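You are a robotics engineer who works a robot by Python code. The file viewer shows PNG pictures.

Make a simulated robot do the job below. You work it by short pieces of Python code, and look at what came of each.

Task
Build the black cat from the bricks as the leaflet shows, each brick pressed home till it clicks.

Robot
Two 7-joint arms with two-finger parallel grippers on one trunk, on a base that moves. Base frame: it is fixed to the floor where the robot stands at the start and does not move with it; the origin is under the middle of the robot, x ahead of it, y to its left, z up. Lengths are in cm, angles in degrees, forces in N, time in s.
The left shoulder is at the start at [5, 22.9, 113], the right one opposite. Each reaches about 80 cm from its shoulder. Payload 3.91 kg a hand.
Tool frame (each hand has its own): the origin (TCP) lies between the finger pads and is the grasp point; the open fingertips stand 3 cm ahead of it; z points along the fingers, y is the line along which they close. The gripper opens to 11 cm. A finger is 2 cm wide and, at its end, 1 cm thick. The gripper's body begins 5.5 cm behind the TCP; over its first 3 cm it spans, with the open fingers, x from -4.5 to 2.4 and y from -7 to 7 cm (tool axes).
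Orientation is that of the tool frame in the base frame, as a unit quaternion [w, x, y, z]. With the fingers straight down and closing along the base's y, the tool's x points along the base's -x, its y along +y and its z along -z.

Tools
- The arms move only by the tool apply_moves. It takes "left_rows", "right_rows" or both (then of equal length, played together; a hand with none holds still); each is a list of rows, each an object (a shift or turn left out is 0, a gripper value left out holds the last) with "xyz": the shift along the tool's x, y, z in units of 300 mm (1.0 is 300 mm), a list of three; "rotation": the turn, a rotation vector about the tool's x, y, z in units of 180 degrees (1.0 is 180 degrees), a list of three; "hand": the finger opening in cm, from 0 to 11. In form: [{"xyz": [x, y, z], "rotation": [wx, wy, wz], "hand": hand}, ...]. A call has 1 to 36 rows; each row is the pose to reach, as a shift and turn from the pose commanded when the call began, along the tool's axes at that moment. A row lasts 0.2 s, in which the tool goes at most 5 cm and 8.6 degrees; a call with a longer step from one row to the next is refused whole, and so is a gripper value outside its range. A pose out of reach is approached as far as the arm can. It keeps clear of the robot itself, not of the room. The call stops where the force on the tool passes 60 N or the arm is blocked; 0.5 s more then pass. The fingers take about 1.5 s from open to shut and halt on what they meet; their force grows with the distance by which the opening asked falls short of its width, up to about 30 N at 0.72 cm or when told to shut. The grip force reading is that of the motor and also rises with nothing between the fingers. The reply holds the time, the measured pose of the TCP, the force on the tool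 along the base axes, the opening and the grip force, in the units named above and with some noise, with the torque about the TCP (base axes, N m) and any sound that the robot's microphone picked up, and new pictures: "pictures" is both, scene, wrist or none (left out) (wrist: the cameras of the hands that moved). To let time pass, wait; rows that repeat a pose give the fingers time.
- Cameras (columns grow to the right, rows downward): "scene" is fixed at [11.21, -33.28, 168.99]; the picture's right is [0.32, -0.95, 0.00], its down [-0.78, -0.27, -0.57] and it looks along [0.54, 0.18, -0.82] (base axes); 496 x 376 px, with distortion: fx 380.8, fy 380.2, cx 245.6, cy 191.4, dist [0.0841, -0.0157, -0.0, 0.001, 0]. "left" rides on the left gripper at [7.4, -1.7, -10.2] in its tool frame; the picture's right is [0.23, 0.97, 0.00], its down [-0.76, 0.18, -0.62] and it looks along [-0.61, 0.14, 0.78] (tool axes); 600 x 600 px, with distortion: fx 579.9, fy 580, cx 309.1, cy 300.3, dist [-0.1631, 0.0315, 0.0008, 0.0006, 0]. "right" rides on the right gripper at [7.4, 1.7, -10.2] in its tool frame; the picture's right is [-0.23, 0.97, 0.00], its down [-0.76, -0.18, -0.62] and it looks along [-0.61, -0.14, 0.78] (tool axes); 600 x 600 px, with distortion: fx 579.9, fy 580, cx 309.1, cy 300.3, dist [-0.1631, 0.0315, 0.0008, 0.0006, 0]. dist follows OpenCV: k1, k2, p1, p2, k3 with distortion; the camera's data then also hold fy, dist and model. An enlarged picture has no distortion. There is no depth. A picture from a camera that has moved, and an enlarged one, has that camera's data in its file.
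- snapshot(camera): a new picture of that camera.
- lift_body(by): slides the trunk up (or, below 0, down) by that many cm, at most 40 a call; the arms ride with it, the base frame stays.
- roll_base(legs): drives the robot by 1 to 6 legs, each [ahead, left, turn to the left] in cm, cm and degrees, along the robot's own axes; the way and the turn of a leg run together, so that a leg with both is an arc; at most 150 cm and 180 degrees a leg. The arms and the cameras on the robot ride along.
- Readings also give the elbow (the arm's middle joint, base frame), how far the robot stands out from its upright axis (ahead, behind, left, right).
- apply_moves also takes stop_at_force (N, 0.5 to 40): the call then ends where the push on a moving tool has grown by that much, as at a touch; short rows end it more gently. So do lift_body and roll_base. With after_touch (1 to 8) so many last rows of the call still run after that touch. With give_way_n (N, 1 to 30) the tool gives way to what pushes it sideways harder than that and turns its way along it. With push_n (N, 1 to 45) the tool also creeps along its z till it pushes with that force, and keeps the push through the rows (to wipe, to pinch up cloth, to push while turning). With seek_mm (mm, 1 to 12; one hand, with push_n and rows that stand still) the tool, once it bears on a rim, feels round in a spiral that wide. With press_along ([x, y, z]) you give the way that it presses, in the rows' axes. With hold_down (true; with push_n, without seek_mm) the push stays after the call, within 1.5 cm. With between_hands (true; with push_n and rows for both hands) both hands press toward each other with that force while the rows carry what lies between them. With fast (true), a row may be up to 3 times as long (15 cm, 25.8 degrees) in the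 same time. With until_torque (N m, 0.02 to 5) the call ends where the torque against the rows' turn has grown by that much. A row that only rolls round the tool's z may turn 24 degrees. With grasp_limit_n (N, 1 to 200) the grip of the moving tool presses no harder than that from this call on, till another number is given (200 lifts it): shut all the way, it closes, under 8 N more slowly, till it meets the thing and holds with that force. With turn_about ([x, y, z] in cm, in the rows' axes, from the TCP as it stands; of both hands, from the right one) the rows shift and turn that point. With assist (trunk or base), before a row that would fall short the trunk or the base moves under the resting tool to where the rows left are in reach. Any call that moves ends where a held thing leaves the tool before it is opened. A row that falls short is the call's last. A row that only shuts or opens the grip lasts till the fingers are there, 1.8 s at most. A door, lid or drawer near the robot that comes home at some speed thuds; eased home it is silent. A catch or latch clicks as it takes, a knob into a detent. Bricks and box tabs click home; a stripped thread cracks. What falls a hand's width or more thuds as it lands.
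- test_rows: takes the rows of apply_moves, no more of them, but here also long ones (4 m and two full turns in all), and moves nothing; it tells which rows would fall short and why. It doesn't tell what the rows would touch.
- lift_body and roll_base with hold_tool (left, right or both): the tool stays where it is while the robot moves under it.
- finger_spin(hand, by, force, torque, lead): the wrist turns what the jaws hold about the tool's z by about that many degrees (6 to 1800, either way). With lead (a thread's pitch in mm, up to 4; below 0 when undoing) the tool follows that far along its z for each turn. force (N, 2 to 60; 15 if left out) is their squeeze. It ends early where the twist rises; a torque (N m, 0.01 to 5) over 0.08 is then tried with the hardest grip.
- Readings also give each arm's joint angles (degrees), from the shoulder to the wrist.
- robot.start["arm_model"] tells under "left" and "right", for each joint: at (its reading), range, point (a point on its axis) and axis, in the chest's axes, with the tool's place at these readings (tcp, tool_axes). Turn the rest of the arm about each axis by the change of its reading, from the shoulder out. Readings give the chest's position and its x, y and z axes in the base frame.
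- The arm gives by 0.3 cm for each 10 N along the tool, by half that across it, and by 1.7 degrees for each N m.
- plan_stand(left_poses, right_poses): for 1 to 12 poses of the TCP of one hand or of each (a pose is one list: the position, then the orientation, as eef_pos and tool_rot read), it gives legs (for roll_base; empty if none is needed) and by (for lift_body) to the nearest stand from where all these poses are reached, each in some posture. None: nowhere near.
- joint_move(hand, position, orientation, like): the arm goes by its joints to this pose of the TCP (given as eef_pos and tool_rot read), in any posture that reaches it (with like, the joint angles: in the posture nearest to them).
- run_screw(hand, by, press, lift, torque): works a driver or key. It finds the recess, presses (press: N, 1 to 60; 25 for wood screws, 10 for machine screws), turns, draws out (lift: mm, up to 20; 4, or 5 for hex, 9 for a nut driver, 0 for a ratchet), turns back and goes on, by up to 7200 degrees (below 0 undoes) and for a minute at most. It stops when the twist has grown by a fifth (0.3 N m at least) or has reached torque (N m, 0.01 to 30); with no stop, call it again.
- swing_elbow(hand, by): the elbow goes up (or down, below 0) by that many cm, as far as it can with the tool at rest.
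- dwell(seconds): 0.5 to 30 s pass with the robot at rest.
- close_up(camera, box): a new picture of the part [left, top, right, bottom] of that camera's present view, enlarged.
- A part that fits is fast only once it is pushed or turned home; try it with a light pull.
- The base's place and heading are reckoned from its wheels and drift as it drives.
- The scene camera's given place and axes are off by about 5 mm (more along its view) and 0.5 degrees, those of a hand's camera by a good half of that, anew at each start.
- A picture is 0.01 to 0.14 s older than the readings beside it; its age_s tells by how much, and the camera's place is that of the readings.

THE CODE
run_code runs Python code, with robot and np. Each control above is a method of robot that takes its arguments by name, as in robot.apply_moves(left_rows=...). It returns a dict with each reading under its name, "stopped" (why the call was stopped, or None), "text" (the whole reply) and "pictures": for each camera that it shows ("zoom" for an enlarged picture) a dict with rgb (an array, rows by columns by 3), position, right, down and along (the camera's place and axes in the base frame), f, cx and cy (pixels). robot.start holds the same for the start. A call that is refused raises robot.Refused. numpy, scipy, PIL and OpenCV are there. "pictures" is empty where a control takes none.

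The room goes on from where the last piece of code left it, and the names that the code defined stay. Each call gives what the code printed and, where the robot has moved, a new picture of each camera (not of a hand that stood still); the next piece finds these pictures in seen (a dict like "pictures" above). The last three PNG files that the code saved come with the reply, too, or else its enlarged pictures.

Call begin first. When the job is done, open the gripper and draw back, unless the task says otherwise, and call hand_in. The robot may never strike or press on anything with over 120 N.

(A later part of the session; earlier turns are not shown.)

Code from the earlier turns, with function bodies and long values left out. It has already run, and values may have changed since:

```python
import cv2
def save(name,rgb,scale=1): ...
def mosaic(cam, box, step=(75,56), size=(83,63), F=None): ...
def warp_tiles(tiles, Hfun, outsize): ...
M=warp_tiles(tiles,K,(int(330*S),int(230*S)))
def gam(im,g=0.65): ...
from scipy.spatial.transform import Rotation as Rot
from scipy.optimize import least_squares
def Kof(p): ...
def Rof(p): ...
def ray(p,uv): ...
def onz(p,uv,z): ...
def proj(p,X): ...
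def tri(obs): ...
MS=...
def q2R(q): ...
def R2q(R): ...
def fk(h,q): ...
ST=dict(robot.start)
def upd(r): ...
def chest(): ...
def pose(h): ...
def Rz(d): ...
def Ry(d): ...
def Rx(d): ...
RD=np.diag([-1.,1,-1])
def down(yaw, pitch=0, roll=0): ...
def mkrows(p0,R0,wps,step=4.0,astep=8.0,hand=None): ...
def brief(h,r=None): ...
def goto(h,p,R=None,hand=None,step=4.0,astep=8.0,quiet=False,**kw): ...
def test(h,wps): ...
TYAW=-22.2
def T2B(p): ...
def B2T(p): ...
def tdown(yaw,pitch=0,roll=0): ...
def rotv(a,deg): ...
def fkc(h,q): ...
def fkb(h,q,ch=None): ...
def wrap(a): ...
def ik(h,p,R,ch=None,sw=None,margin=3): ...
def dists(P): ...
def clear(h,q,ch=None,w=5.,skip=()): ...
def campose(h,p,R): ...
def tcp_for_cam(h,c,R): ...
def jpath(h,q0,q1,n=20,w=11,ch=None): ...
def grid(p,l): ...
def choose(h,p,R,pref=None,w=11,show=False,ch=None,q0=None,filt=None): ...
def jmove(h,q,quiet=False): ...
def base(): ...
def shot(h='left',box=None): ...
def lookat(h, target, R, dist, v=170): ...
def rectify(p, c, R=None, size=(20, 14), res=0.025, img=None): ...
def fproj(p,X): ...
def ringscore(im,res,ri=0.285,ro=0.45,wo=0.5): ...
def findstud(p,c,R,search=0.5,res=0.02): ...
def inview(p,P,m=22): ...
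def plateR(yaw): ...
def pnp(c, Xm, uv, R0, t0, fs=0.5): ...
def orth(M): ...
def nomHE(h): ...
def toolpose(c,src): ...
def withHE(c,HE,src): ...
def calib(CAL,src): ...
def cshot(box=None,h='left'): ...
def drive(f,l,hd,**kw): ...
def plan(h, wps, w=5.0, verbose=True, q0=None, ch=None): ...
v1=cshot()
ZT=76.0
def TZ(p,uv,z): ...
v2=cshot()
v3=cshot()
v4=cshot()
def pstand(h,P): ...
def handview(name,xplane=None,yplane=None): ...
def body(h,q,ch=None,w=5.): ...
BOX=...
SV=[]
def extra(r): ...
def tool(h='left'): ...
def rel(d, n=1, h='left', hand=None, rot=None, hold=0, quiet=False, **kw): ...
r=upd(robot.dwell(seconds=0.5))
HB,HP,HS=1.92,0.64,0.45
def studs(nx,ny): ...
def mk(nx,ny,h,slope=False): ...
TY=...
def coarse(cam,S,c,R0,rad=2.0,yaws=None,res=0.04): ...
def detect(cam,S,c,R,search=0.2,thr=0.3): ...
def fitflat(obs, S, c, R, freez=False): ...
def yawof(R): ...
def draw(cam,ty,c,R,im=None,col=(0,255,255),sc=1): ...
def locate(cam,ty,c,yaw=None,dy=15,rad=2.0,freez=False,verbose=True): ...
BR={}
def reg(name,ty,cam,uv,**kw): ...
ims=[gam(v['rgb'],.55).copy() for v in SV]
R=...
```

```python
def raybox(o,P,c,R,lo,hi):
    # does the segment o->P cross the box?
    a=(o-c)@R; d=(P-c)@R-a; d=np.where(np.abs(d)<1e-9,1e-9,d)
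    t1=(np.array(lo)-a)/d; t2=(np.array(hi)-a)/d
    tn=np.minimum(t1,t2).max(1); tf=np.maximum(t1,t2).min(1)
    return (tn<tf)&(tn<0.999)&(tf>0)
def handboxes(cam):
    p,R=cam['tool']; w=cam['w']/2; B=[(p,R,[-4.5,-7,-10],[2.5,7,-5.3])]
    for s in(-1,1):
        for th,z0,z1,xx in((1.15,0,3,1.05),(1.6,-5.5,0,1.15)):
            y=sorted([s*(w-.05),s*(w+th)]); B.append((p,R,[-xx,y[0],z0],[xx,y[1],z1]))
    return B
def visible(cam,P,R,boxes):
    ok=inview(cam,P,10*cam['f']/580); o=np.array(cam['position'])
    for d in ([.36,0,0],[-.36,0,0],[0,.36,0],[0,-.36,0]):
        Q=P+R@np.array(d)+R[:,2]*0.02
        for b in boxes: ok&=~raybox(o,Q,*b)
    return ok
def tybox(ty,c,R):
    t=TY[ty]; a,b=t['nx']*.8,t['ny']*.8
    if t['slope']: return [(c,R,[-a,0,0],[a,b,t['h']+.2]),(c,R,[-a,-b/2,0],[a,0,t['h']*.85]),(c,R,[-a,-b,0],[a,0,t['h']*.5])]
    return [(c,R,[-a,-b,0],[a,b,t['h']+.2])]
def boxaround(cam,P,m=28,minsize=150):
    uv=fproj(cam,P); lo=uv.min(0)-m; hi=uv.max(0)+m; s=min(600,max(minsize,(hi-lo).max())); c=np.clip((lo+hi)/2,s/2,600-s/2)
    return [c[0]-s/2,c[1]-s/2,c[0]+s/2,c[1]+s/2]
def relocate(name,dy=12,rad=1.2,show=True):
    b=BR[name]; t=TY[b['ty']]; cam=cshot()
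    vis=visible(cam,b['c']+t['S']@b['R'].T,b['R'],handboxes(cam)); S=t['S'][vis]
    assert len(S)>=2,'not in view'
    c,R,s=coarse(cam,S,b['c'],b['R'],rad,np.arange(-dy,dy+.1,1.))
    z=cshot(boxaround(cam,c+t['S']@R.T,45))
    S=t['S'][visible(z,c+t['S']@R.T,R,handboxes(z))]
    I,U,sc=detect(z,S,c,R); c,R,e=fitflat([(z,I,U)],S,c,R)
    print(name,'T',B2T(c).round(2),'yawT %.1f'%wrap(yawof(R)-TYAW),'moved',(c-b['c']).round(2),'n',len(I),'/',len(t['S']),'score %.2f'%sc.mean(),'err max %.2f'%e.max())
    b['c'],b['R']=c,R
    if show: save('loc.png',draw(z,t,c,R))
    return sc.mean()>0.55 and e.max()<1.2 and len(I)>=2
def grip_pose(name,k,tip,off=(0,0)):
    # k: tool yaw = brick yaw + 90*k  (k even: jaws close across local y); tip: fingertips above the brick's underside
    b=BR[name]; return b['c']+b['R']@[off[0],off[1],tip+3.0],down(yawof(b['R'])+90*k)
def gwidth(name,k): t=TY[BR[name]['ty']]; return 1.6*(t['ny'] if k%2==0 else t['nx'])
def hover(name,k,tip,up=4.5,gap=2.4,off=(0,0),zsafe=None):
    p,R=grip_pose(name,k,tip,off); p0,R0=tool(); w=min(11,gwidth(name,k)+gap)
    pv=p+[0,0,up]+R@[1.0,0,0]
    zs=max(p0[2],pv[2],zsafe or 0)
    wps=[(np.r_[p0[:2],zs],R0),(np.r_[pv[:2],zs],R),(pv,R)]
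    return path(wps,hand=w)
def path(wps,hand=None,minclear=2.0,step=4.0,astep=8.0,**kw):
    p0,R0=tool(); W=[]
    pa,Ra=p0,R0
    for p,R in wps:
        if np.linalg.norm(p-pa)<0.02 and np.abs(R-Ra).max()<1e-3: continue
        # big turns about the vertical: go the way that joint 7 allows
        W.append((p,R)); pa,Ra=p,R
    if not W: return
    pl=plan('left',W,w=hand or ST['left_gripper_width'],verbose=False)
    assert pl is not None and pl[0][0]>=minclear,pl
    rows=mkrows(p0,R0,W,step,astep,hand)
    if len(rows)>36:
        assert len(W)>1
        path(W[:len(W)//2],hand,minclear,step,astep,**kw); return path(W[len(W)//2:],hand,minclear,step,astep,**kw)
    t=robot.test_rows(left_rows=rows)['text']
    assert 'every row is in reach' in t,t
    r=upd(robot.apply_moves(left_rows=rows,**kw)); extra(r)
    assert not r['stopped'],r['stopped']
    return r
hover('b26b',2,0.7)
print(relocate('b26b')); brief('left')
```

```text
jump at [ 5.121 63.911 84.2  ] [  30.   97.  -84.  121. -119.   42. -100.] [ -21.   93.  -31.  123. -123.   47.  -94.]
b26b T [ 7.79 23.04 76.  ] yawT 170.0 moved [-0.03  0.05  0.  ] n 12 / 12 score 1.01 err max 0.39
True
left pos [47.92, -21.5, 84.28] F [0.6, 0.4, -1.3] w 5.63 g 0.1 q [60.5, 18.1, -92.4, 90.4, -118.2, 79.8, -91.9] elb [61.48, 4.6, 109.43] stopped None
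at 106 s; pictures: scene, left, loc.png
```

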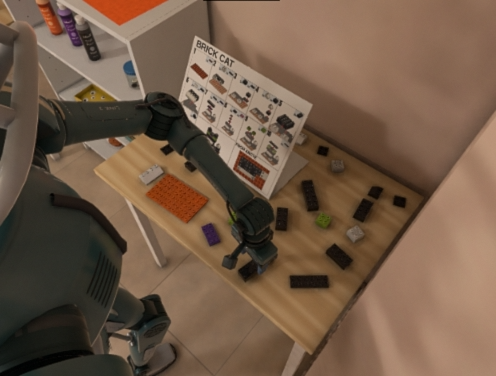

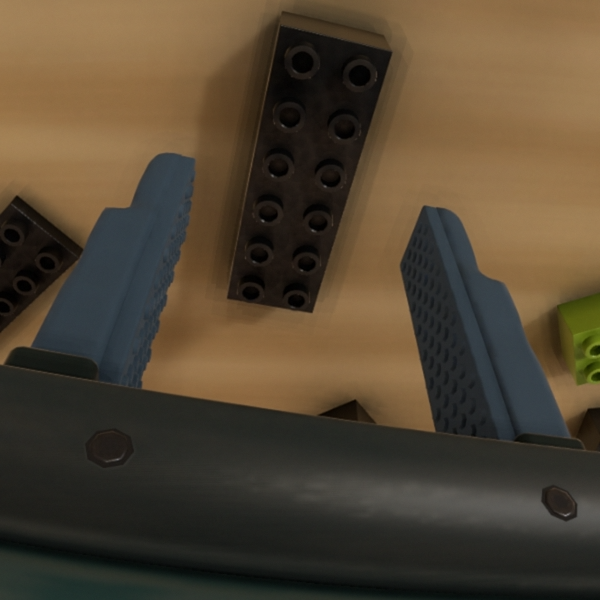

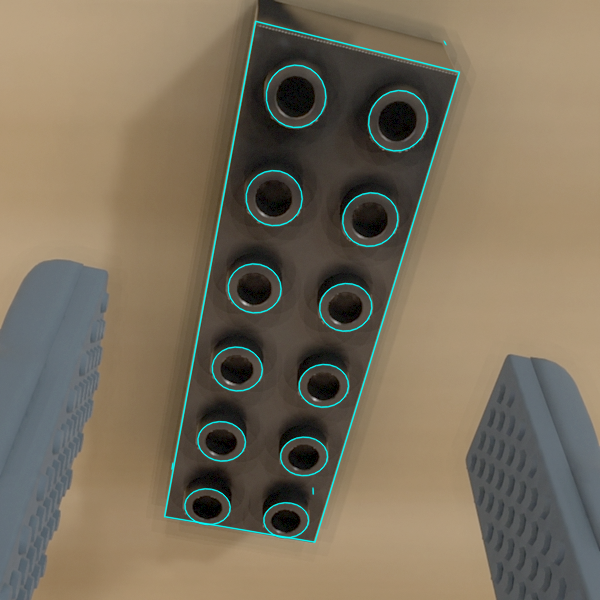

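```python
HELD={}
def moveto(p,R,n=None,**kw):
    p0,R0=tool(); rv=Rot.from_matrix(R@R0.T).as_rotvec(degrees=True)
    n=n or max(1,int(np.ceil(max(np.linalg.norm(p-p0)/2.5,np.linalg.norm(rv)/6))))
    return rel(p-p0,n,rot=rv,**kw)
def inhand(show=True,full=False):
    t=TY[HELD['ty']]; cam=cshot(); p,R=cam['tool']; c=p+R@HELD['c']; Rb=R@HELD['R']
    z=cshot(boxaround(cam,c+t['S']@Rb.T,45)); p,R=z['tool']
    S=t['S'][visible(z,c+t['S']@Rb.T,Rb,handboxes(z))]
    c,Rb,s=coarse(z,S,c,Rb,0.5,np.arange(-5,5.1,1.))
    I,U,sc=detect(z,S,c,Rb); c,Rb,e=fitflat([(z,I,U)],S,c,Rb,freez=len(I)>=4)
    msg=''
    if len(I)>=4 and not t['slope']:
        R6,c6,e6=pnp(z,S[I]-[0,0,S[0,2]],U,Rb,c+Rb[:,2]*S[0,2],fs=2); c6=c6-R6[:,2]*S[0,2]
        msg='6dof tilt %s c %s e %.2f'%((R.T@R6[:,2])[:2]*57.3,R.T@(c6-p),e6.max()*580/z['f'])
        if full: c,Rb=c6,R6
    HELD['c'],HELD['R']=R.T@(c-p),R.T@Rb
    print('in hand',HELD['c'],'yaw %.2f'%yawof(RD@HELD['R']),'n',len(I),'score %.2f err %.2f'%(sc.mean(),e.max()),msg)
    if show: save('hand.png',draw(z,t,c,Rb))
def grab(name,k,tip,off=(0,0),lift=3.0,pose_=None):
    p,R=pose_ or grip_pose(name,k,tip,off)
    moveto(p+[0,0,2.2],R,quiet=True); 
    r=moveto(p,R,n=4,stop_at_force=4,quiet=True); assert not r['stopped']
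    p1,R1=tool()
    if np.linalg.norm(p1-p)>0.07: moveto(p,R,quiet=True)
    r=rel([0,0,0],hand=0); p1,R1=tool(); b=BR[name]
    assert abs(r['left_gripper_width']-gwidth(name,k))<0.4
    HELD.clear(); HELD.update(name=name,ty=b['ty'],c=R1.T@(b['c']-p1),R=R1.T@b['R']); print('expected',HELD['c'],'yaw %.2f'%yawof(RD@HELD['R']))
    rel([0,0,lift],2); inhand()
grab('b26b',2,0.7)
```

```text
z 79.67 F [-1.0, 1.2, -0.2] M [0.0, -0.02, -0.01] w 3.05 g 29.4 None
expected [ 0.025 -0.089  3.673] yaw 179.96
z 82.71 F [0.2, 0.4, -0.5] M [-0.03, 0.0, -0.01] w 3.05 g 29.7 None
in hand [-0.006 -0.026  3.686] yaw -179.94 n 10 score 1.06 err 0.65 6dof tilt [ 0.328 -0.026] c [-0.042 -0.016  3.715] e 0.54
at 110 s; pictures: scene, left, hand.png
```

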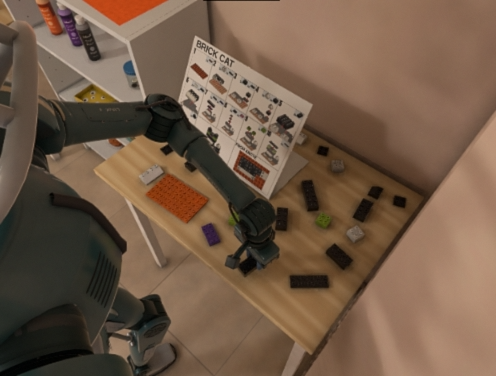

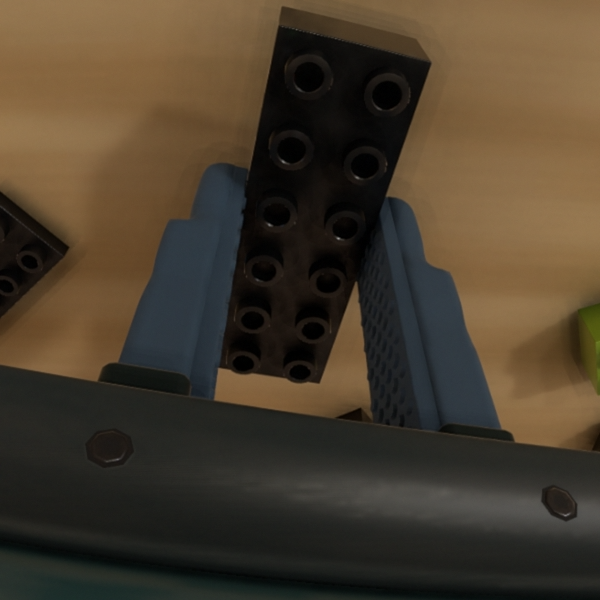

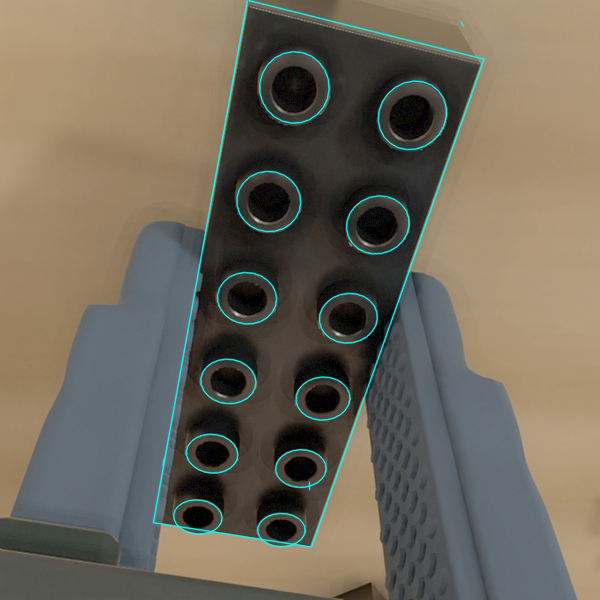

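```python
MOD=dict(c=np.array([61.55,6.5,ZT]),R=Rz(-107.54))
PL=[('base',np.zeros(3),0.)]
def loc(i,j,z): return np.array([(i-4.5)*1.6,(j-2.5)*1.6,z])
def mstuds():
    S=np.vstack([c+TY[ty]['S']@Rz(y).T for ty,c,y in PL]); keep=np.ones(len(S),bool)
    for ty,c,y in PL:
        t=TY[ty]; L=(S-c)@Rz(y)
        keep&=~((np.abs(L[:,0])<t['nx']*.8)&(np.abs(L[:,1])<t['ny']*.8)&(L[:,2]>0)&(L[:,2]<t['h']+.1))
    return S[keep]
def mboxes(): return [b for ty,c,y in PL for b in tybox(ty,MOD['c']+MOD['R']@c,MOD['R']@Rz(y))]
def heldboxes(cam):
    if not HELD: return []
    p,R=cam['tool']; c,Rb=p+R@HELD['c'],R@HELD['R']; t=TY[HELD['ty']]
    return [(c,Rb,[-t['nx']*.8,-t['ny']*.8,0],[t['nx']*.8,t['ny']*.8,t['h']+HS])]
def mtop(): return ZT+max(c[2]+TY[ty]['h']+HS for ty,c,y in PL)
def measure(rad=0.6,show=True,cam=None,verbose=True):
    cam=cam or cshot(); S=mstuds(); c,R=MOD['c'],MOD['R']
    def vis(c,R): return S[visible(cam,c+S@R.T,R,handboxes(cam)+heldboxes(cam)+mboxes())]
    V=vis(c,R); assert len(V)>=4,len(V)
    # coarse shift from all heights
    res=0.04; n=int(rad/res); acc=0
    for z in np.unique(V[:,2].round(2)):
        im,xs,ys=rectify(cam,c+R[:,2]*z,R,size=(18+2*rad,12+2*rad),res=res); sc=cv2.dilate(ringscore(im,res),np.ones((3,3)))
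        for a,b,_ in V[np.abs(V[:,2]-z)<.02]:
            i=len(xs)//2+int(round(a/res)); j=len(ys)//2+int(round(b/res)); acc=acc+sc[j-n:j+n+1,i-n:i+n+1]
    j,i=np.unravel_index(acc.argmax(),acc.shape); c=c+R@[(i-n)*res,(j-n)*res,0]
    for sr in (0.3,0.12):
        V=vis(c,R); I,U,sc=detect(cam,V,c,R,sr,0.45); c,R,e=fitflat([(cam,I,U)],V,c,R,freez=len(I)>=6)
    if verbose: print('model',c,'yaw %.2f'%yawof(R),'shift',(c-MOD['c']).round(2),'n',len(I),'/',len(V),'score %.2f err med %.2f max %.2f'%(sc.mean(),np.median(e),e.max()))
    MOD['c'],MOD['R']=c,R
    if show:
        im=cv2.resize(gam(cam['rgb'],.55),None,fx=1.5,fy=1.5,interpolation=cv2.INTER_CUBIC)
        for u,ee in zip(fproj(cam,c+V[I]@R.T),e): cv2.circle(im,tuple(((u+.5)*1.5).astype(int)),2,(0,255,255) if ee<.8 else (255,0,0),-1)
        if TG: draw(cam,TY[TG['ty']],c+R@TG['c'],R@Rz(TG['yaw']),im,(0,255,0),1.5)
        save('model.png',im[:680])
    return cam
TG={}
def target(c,yaw): TG.clear(); TG.update(ty=HELD['ty'],c=np.array(c,float),yaw=float(yaw))
def place_pose(up):
    cb=MOD['c']+MOD['R']@TG['c']+[0,0,up]; Rb=MOD['R']@Rz(TG['yaw']); R=Rb@HELD['R'].T
    return cb-R@HELD['c'],R
def perr(cam):
    p,R=cam['tool']; cb=p+R@HELD['c']; Rb=R@HELD['R']
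    d=MOD['R'].T@(cb-MOD['c'])-TG['c']; rv=Rot.from_matrix(MOD['R'].T@Rb@(MOD['R']@Rz(TG['yaw'])).T@MOD['R']).as_rotvec(degrees=True)
    return d,rv
def align(up,tol=0.035,it=4,rad=0.5):
    for k in range(it+1):
        cam=measure(rad=rad,verbose=False); d,rv=perr(cam); print('  off',d.round(3),'rot',rv.round(2),'model',MOD['c'].round(2),'%.2f'%yawof(MOD['R']))
        if (np.abs(d[:2]).max()<tol and abs(d[2]-up)<0.12 and np.abs(rv).max()<0.3) or k==it: break
        p,R=cam['tool']; pt,Rt=place_pose(up); rvb=Rot.from_matrix(Rt@R.T).as_rotvec(degrees=True)
        r=rel(pt-p,max(1,int(np.ceil(np.linalg.norm(pt-p)/1.0))),rot=rvb,hold=1,quiet=True,**({'stop_at_force':4} if pt[2]<p[2]-.3 else {}))
        assert not r['stopped']
    return d,rv
def carry(up=3.0,via=None):
    p0,R0=tool(); p,R=place_pose(up); zs=max(p0[2],p[2],mtop()+HELD['c'][2]+1.5,ZT+2.4+HELD['c'][2]+1.5)
    print('tool yawT %.0f'%wrap(yawof(R@RD)-TYAW))
    wps=[(np.r_[p0[:2],zs],R0)]
    if via is not None: wps.append((np.r_[(p0[:2]+p[:2])/2,zs],tdown(via)))
    path(wps+[(np.r_[p[:2],zs],R),(p,R)])
target(loc(3.5,3.5,HP),0); print(wrap(yawof(place_pose(0)[1]@RD)-TYAW))
carry(4.0); cam=measure(rad=0.75); print(perr(cam))
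```

```text
94.59552500354471
tool yawT 95
model [61.636  6.518 75.985] yaw -107.43 shift [ 0.09  0.02 -0.02] n 10 / 10 score 1.12 err med 0.10 max 0.16
(array([ 0.017, -0.207,  3.926]), array([0.095, 0.053, 0.22 ]))
at 114 s; pictures: scene, left, model.png
```

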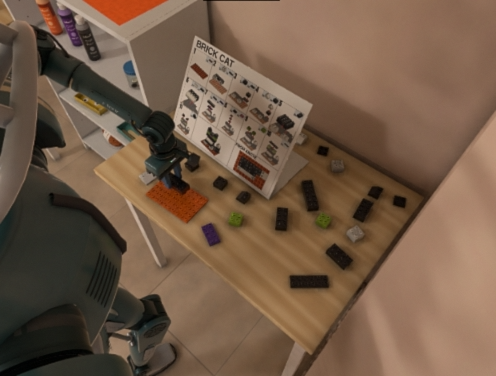

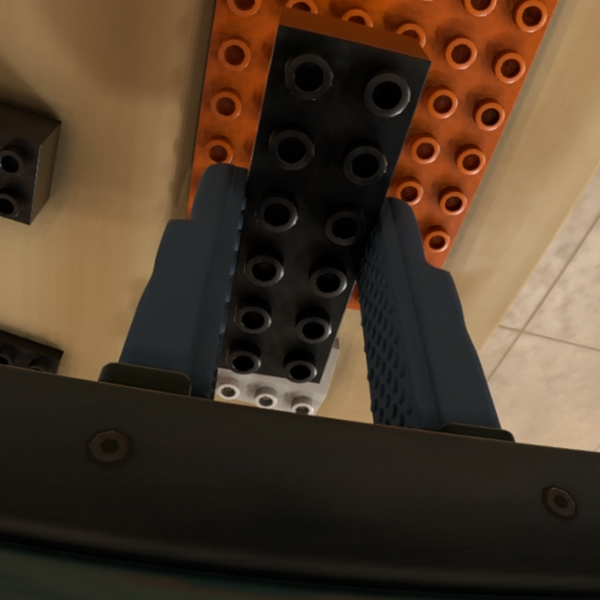

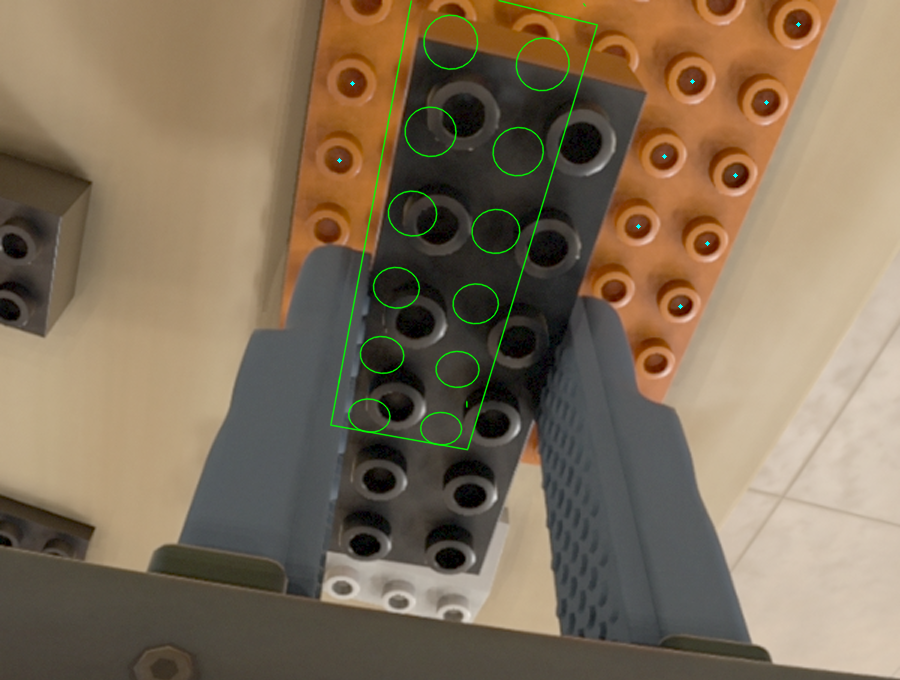

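```python
align(0.8)
r=rel([0,0,-0.9],9,stop_at_force=4)
cam=measure(rad=0.3); print(perr(cam))
```

```text
off [ 0.017 -0.207  3.927] rot [0.09 0.05 0.22] model [61.64  6.52 75.98] -107.43
  off [ 0.    -0.059  0.827] rot [0.14 0.21 0.04] model [61.64  6.55 76.  ] -107.46
  off [-0.064 -0.019  0.794] rot [-0.36 -0.16  0.1 ] model [61.68  6.55 76.  ] -107.45
  off [0.018 0.083 0.911] rot [ 0.12  0.13 -0.43] model [61.66  6.49 76.  ] -107.43
  off [-0.007 -0.041  0.812] rot [0.14 0.12 0.07] model [61.6   6.49 76.01] -107.50
z 80.68 F [-0.3, 0.4, 0.0] M [-0.02, -0.03, -0.03] w 3.05 g 30.4 stopped in row 7 (left hand): the force on the tool changed by as much as was asked; the commanded pose now lies on the row's line, as far along as the tool got
  >> stopped in row 7 (left hand): the force on the tool changed by as much as was asked; the commanded pose now lies on the row's line, as far along as the tool got
model [61.615  6.523 75.983] yaw -107.50 shift [ 0.02  0.04 -0.02] n 12 / 12 score 1.10 err med 0.31 max 1.32
(array([0.042, 0.006, 0.406]), array([0.114, 0.047, 0.089]))
at 119 s; pictures: scene, left, model.png
```

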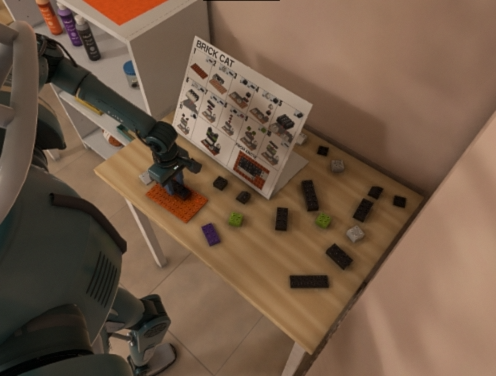

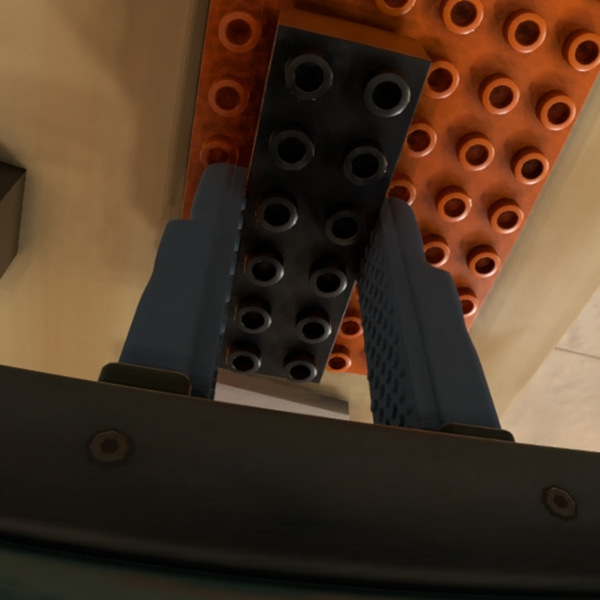

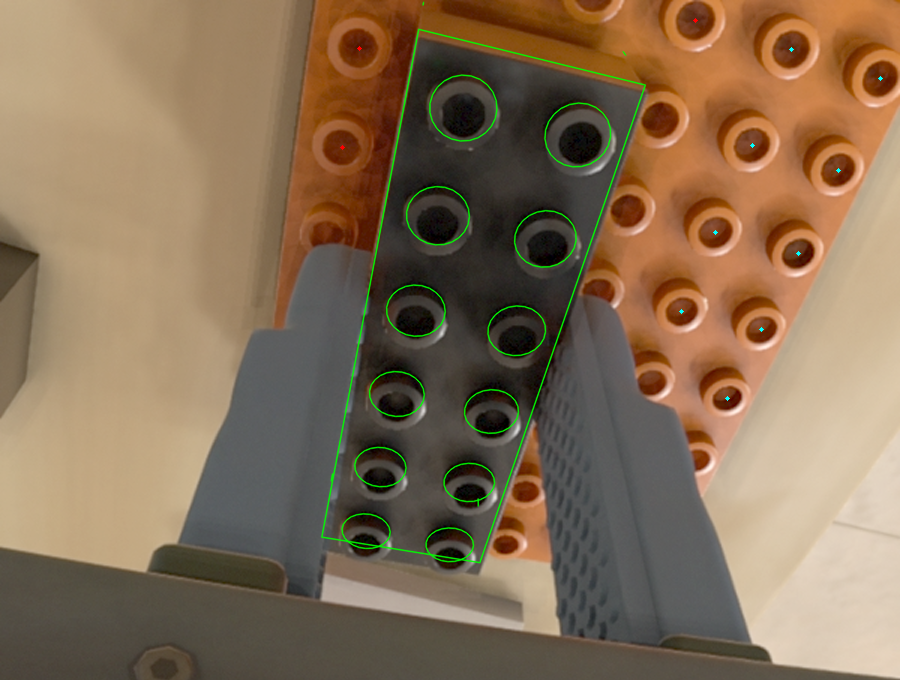

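```python
for k in range(7):
    r=rel([0,0,-0.15],1,hold=1)
    if 'click' in r['text'] or r['stopped']: break
cam=measure(rad=0.3); print(perr(cam))
```

```text
z 80.68 F [0.1, 0.7, 2.1] M [-0.04, 0.05, -0.01] w 3.05 g 29.5 None
z 80.67 F [-0.2, 2.0, 5.6] M [-0.02, -0.02, 0.0] w 3.05 g 29.6 None
z 80.71 F [-0.3, 2.1, 11.2] M [0.04, 0.03, 0.02] w 3.05 g 29.8 None
z 80.69 F [-1.8, 3.2, 15.7] M [0.08, 0.12, 0.03] w 3.05 g 30.4 None
z 80.69 F [-1.1, 3.4, 18.2] M [-0.01, 0.1, -0.02] w 3.05 g 30.0 None
z 80.68 F [-1.7, 3.8, 20.8] M [0.12, 0.05, -0.05] w 3.05 g 30.1 None
z 80.66 F [-1.1, 4.7, 25.5] M [0.09, 0.08, 0.0] w 3.05 g 30.1 None
model [61.6    6.563 76.025] yaw -107.50 shift [-0.02  0.04  0.04] n 12 / 12 score 1.10 err med 0.31 max 1.23
(array([0.042, 0.007, 0.35 ]), array([0.248, 0.162, 0.084]))
at 122 s; pictures: scene, model.png
```

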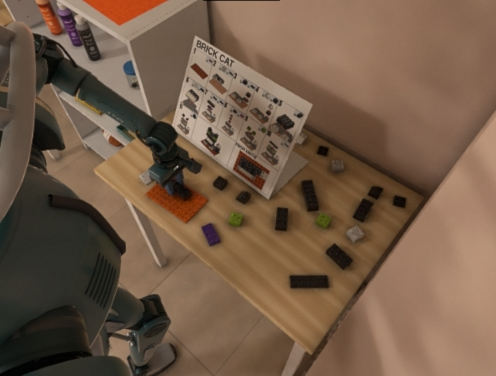

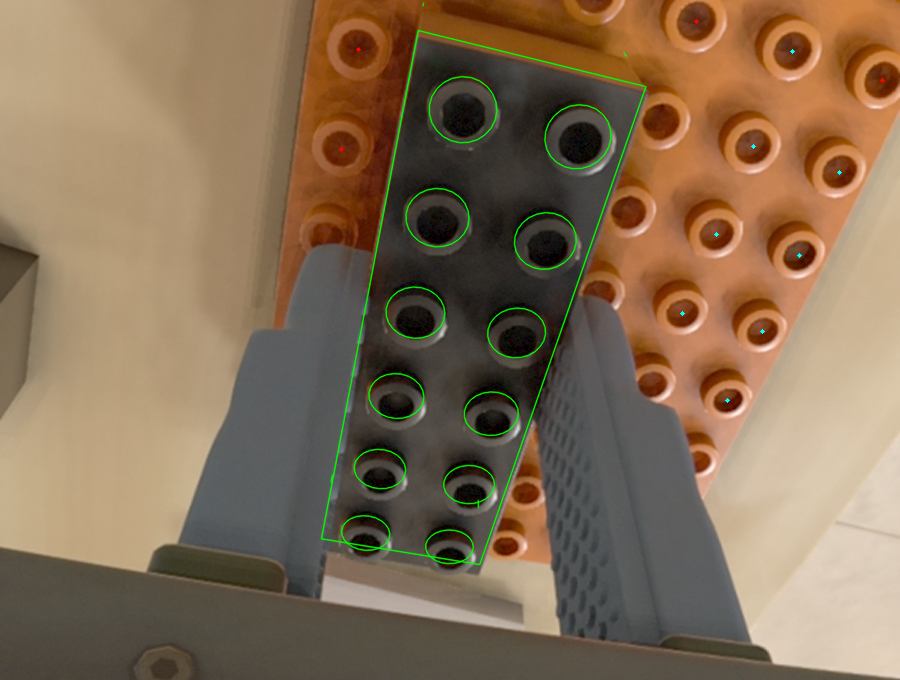

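```python
for k in range(6):
    r=rel([0,0,-0.15],1,hold=1)
    if 'click' in r['text'] or r['stopped'] or r['left_force'][2]>44: break
inhand(); cam=measure(rad=0.3); print(perr(cam))
```

```text
z 80.66 F [-3.0, 5.5, 28.2] M [0.03, 0.12, -0.03] w 3.05 g 30.0 None
z 80.39 F [-1.0, 4.7, 24.5] M [0.25, 0.04, 0.0] w 3.05 g 30.2 None
z 80.36 F [-1.7, 5.7, 30.5] M [0.16, 0.09, -0.01] w 3.05 g 29.8 None
z 80.29 F [-1.8, 5.5, 30.8] M [0.13, 0.12, -0.04] w 3.05 g 29.7 None
  >> heard: click
in hand [-0.022 -0.02   3.646] yaw -179.83 n 10 score 1.10 err 1.04 6dof tilt [ 0.501 -0.369] c [-0.078  0.007  3.695] e 0.88
model [61.58   6.557 76.019] yaw -107.53 shift [-0.02 -0.01 -0.01] n 11 / 11 score 1.12 err med 0.37 max 0.77
(array([0.033, 0.001, 0.026]), array([ 0.239, -0.287,  0.183]))
at 124 s; pictures: scene, left, hand.png, model.png
```

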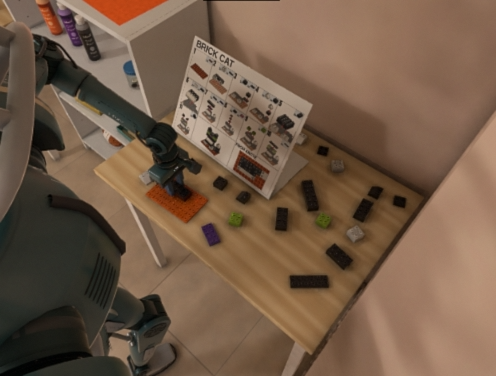

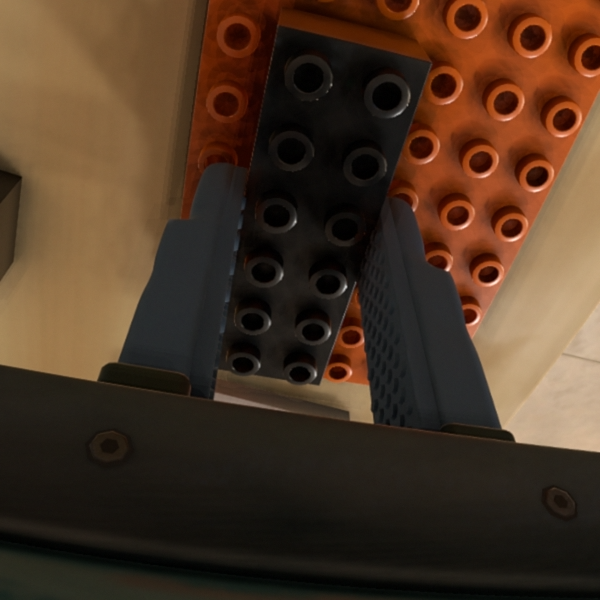

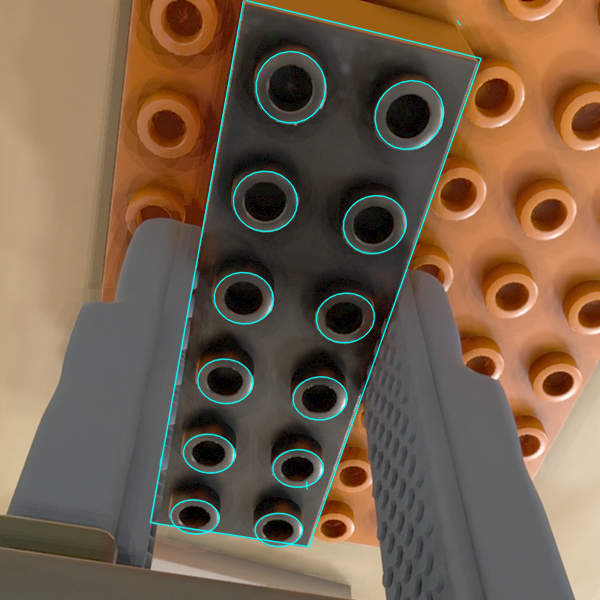

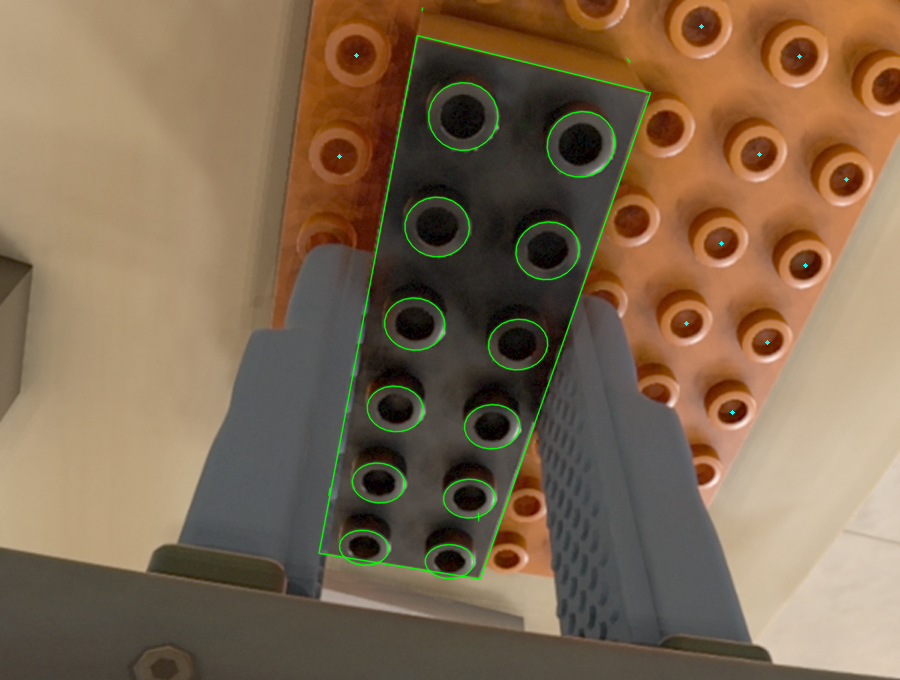

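```python
def unload():
    for k in range(4):
        F=ST['left_force'][2]
        if F<5: break
        rel([0,0,min(1.2,(F-3)*0.033)],2,hold=1)
def release(gap=1.2,up=3.5,add=True):
    unload(); w=ST['left_gripper_width']+gap
    rel([0,0,0],hand=w); 
    if add: PL.append((TG['ty'],TG['c'].copy(),TG['yaw'])); BR.pop(HELD['name'],None)
    HELD.clear(); rel([0,0,up],3)
def checklast(up=None):
    ty,c,y=PL[-1]; t=TY[ty]; last=PL.pop()
    try:
        cam=cshot(); S=mstuds(); cw,Rw=MOD['c']+MOD['R']@c,MOD['R']@Rz(y)
        HELD.update(ty=ty,c=cam['tool'][1].T@(cw-cam['tool'][0]),R=cam['tool'][1].T@Rw); measure(cam=cam,show=False,rad=0.4); HELD.clear()
    finally: PL.append(last)
    cw,Rw=MOD['c']+MOD['R']@c,MOD['R']@Rz(y)
    z=cshot(boxaround(cam,cw+t['S']@Rw.T,60)); S=t['S'][visible(z,cw+t['S']@Rw.T,Rw,handboxes(z))]
    I,U,sc=detect(z,S,cw,Rw,0.35); c2,R2,e=fitflat([(z,I,U)],S,cw,Rw,freez=len(I)>=4)
    print('last piece off',(MOD['R'].T@(c2-cw)).round(3),'yaw %.2f'%wrap(yawof(R2)-yawof(Rw)),'n',len(I),'err %.2f'%e.max())
    save('check.png',draw(z,t,cw,Rw))
release(); checklast()
```

```text
z 80.19 F [0.2, -0.7, 6.3] M [0.13, -0.04, 0.0] w 3.05 g 29.9 None
z 80.21 F [0.5, 1.1, 5.3] M [0.1, -0.09, -0.06] w 3.05 g 30.0 None
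z 80.21 F [0.2, -0.2, 2.1] M [-0.02, -0.07, 0.0] w 3.05 g 29.8 None
z 80.09 F [0.2, -0.5, 0.4] M [0.0, -0.03, 0.04] w 4.23 g 0.1 None
z 83.63 F [-0.6, 0.0, -0.9] M [0.02, 0.01, -0.02] w 4.23 g 0.1 None
model [61.631  6.603 75.974] yaw -107.48 shift [ 0.05  0.05 -0.05] n 10 / 10 score 1.12 err med 0.19 max 0.33
last piece off [ 0.001 -0.016 -0.003] yaw 0.11 n 12 err 0.44
at 128 s; pictures: scene, left, check.png
```

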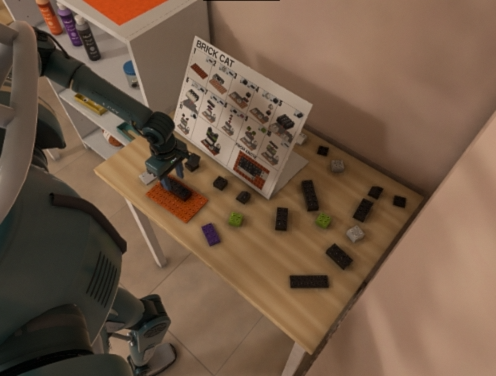

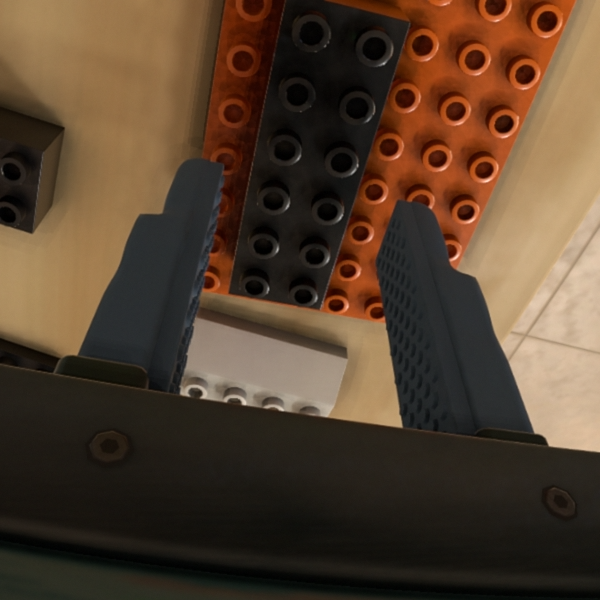

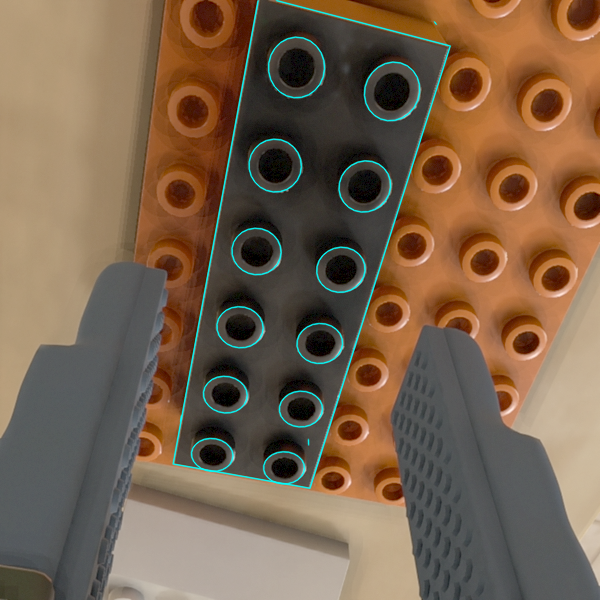

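```python
s=1.1
reg('pink','p22',v1,[202,114],rad=1.0); reg('ws22','s22',v2,[128/s,180/s],rad=0.7); reg('p22a','p22',v2,[126/s,63/s],rad=1.0); reg('w22a','b22',v3,[132/s,113/s],rad=1.0)
reg('b26a','b26',v3,[368/s,153/s],rad=1.2); reg('greenB','b22',v3,[472/s,42/s],rad=1.0); reg('slopeB','s22',v4,[52,103],rad=0.8)
# the rest from the scene mosaic, shifted by its known offset
for name,ty,uv in [('b24b','b24',[1264,488]),('w22b','b22',[1226,607]),('b24c','b24',[1146,720]),('p22b','p22',[1440,450]),('t_greenB','b22',[1068,541]),('t_slopeB','s22',[1330,405])]:
    reg(name,ty,dict(MS,rgb=M),uv,rad=0.8)
```

```text
pink p22 T [50.23 51.48 76.  ] yawT 86.1 n 4 / 4 score 0.87 err 0.07 max 0.10
ws22 s22 T [50.19 41.01 76.  ] yawT -90.1 n 2 / 2 score 0.83 err 0.01 max 0.01
p22a p22 T [51.36 32.81 76.  ] yawT 22.9 n 4 / 4 score 0.78 err 0.21 max 0.27
w22a b22 T [48.73 25.71 76.  ] yawT 42.9 n 4 / 4 score 0.97 err 0.02 max 0.04
b26a b26 T [34.61 25.55 76.  ] yawT 48.1 n 12 / 12 score 0.93 err 0.13 max 0.21
greenB b22 T [30.34 17.79 76.  ] yawT 95.1 n 4 / 4 score 1.07 err 0.07 max 0.10
slopeB s22 T [47.96 12.21 76.  ] yawT -171.9 n 2 / 2 score 1.01 err 0.06 max 0.06
b24b b24 T [41.57 10.48 76.  ] yawT -172.0 n 8 / 8 score 1.06 err 0.07 max 0.10
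w22b b22 T [33.63  8.1  76.  ] yawT 72.1 n 4 / 4 score 1.06 err 0.05 max 0.06
b24c b24 T [25.17  7.74 76.  ] yawT 81.2 n 8 / 8 score 1.00 err 0.06 max 0.08
p22b p22 T [51.28  4.4  76.  ] yawT 22.2 n 4 / 4 score 1.04 err 0.06 max 0.07
t_greenB b22 T [31.44 16.89 76.  ] yawT 94.3 n 4 / 4 score 1.08 err 0.04 max 0.05
t_slopeB s22 T [49.3  11.13 76.  ] yawT -172.4 n 2 / 2 score 0.99 err 0.01 max 0.01
at 128 s; pictures: none, as the robot has not moved
```

```python
for n in('t_greenB','t_slopeB'): BR.pop(n)
for n,d in dict(b24b=(-1.25,1.0),w22b=(-1.1,.9),b24c=(-1.05,.85),p22b=(-1.35,1.1)).items(): BR[n]['c']=BR[n]['c']+Rz(TYAW)@[d[0],d[1],0]
BOX['rwall']=([-0.5,-90,0],[70,-0.5,250])
def mkch(f,l,hd,z): return (T2B([f,l,z]),Rz(hd+TYAW))
def clears(h,q,ch=None,w=5.):
    P,r,nm=body(h,q,ch,w); out={}
    for k,d in dists(P).items():
        if k=='table': continue
        d=d-r; i=d.argmin()
        if d[i]<6: out[k]=(round(float(d[i]),1),nm[i])
    return out
def tilted(name,k,tip,pitch=0,roll=0):
    b=BR[name]; R=down(yawof(b['R'])+90*k,pitch,roll)
    return b['c']+[0,0,tip]-3.0*R[:,2],R
res=[]
for bf in(-19,-22):
  for bl in (35,45,55,65):
    for z in (108,116,122,128):
      for roll in (0,5):
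        p,R=tilted('pink',0,0.15,0,-roll); ch=mkch(bf,bl,-80,z)
        so=ik('left',p,R,ch,sw=np.arange(90,200,10))
        if so:
            c,a,q=max([(clears('left',q,ch)['leaf'][0] if 'leaf' in clears('left',q,ch) else 6,a,tuple(q.round())) for a,q in so]); res.append((c,bf,bl,z,roll,a,q,clears('left',q,ch)))
res.sort(key=lambda x:-x[0])
for r_ in res[:14]+[x for x in res if x[1]==-22][:4]: print(r_[:6],np.array(r_[6]),r_[7])
print(B2T(p),R[:,2]@Rz(TYAW))
```

```text
(1.7, -19, 55, 122, 0, np.int64(180)) [-59. 105. -30.  72.   0.  26. -91.] {'bwall': (1.0, 'body'), 'frame': (4.0, 'fore'), 'leaf': (1.6, 'fore')}
(1.6, -19, 45, 122, 0, np.int64(190)) [ 137.   81.  125.   70.   19.   28. -116.] {'bwall': (0.8, 'body'), 'frame': (4.6, 'fore'), 'leaf': (1.5, 'fore')}
(1.5, -19, 45, 128, 0, np.int64(180)) [  11.   86. -101.   59.    0.   27. -103.] {'bwall': (1.0, 'body'), 'frame': (4.5, 'fore'), 'leaf': (1.4, 'fore')}
(1.5, -19, 55, 128, 0, np.int64(160)) [  35.   84. -109.   60.  144.  -29.  110.] {'bwall': (0.6, 'body'), 'frame': (3.7, 'fore'), 'leaf': (1.5, 'fore')}
(1.4, -19, 45, 116, 0, np.int64(190)) [ 157.   72.  104.   79.   19.   30. -116.] {'bwall': (1.3, 'body'), 'frame': (5.0, 'fore'), 'leaf': (1.0, 'fore')}
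(1.4, -19, 55, 116, 0, np.int64(180)) [145.  68. 127.  80.   0.  28. -91.] {'bwall': (0.8, 'body'), 'frame': (4.1, 'fore'), 'leaf': (1.4, 'fore')}
(1.3, -19, 65, 128, 0, np.int64(160)) [  67.   72. -141.   54.  148.  -33.  119.] {'bwall': (0.9, 'body'), 'frame': (3.8, 'fore'), 'leaf': (1.2, 'fore')}
(1.2, -19, 65, 116, 0, np.int64(170)) [-49. 115. -29.  75. -18.  32. -67.] {'bwall': (0.5, 'body'), 'frame': (3.6, 'fore'), 'leaf': (1.4, 'fore')}
(1.1, -19, 65, 122, 0, np.int64(140)) [  86.   85. -140.   67.  119.  -41.  135.] {'bwall': (1.0, 'body'), 'frame': (3.6, 'fore'), 'leaf': (1.2, 'fore')}
(0.9, -19, 35, 116, 0, np.int64(190)) [  19.  105. -119.   70.   17.   35. -125.] {'bwall': (0.5, 'body'), 'frame': (4.9, 'fore'), 'leaf': (1.1, 'fore')}
(0.8, -19, 35, 128, 0, np.int64(190)) [ 140.  101.  122.   48.   15.   35. -122.] {'bwall': (1.2, 'body'), 'frame': (5.3, 'fore'), 'leaf': (0.5, 'fore')}
(0.6, -19, 55, 108, 0, np.int64(180)) [159.  57. 115.  87.   0.  33. -91.] {'bwall': (0.6, 'body'), 'frame': (4.6, 'fore'), 'leaf': (0.6, 'fore')}
(0.6, -22, 45, 122, 0, np.int64(190)) [ 118.   83.  143.   60.   16.   34. -111.] {'bwall': (0.8, 'body'), 'frame': (4.8, 'fore'), 'leaf': (0.6, 'fore')}
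(0.6, -22, 55, 122, 0, np.int64(160)) [-47.  94. -25.  62. 148. -35. 107.] {'bwall': (0.9, 'body'), 'frame': (4.4, 'fore'), 'leaf': (0.5, 'fore')}
(0.6, -22, 45, 122, 0, np.int64(190)) [ 118.   83.  143.   60.   16.   34. -111.] {'bwall': (0.8, 'body'), 'frame': (4.8, 'fore'), 'leaf': (0.6, 'fore')}
(0.6, -22, 55, 122, 0, np.int64(160)) [-47.  94. -25.  62. 148. -35. 107.] {'bwall': (0.9, 'body'), 'frame': (4.4, 'fore'), 'leaf': (0.5, 'fore')}
(0.5, -22, 55, 116, 0, np.int64(180)) [139.  70. 132.  71.   0.  34. -91.] {'bwall': (0.8, 'body'), 'frame': (4.5, 'fore'), 'leaf': (0.6, 'fore')}
(0.5, -22, 55, 128, 0, np.int64(170)) [  48.   78. -130.   48.  -15.   34.  -83.] {'bwall': (0.5, 'body'), 'frame': (4.4, 'fore'), 'leaf': (0.6, 'fore')}
[49.965 51.495 79.139] [ 0.087 -0.006 -0.996]
at 128 s; pictures: none, as the robot has not moved
```

```python
def onl(p,uv,l):
    v=ray(p,uv)@Rz(TYAW); o=B2T(p['position']); return (o+v*((l-o[1])/v[:,1:2])).round(2)
print(onl(v1,[[243,297],[265,353],[288,411]],67.3)); print(onl(v3,[[186/1.1,341/1.1],[200/1.1,425/1.1]],42.0)); print(onl(v2,[[212/1.1,201/1.1],[226/1.1,245/1.1]],42.0))
save('a.png',gam(np.hstack([v3['rgb'][200:450,100:450],v2['rgb'][100:350,100:450]]),.8),2.5)
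```

```text
[[44.23 67.3  76.1 ]
 [41.97 67.3  84.19]
 [40.16 67.3  90.73]]
[[43.99 42.   76.04]
 [41.63 42.   85.06]]
[[44.02 42.   75.96]
 [41.99 42.   83.58]]
at 128 s; pictures: a.png
```

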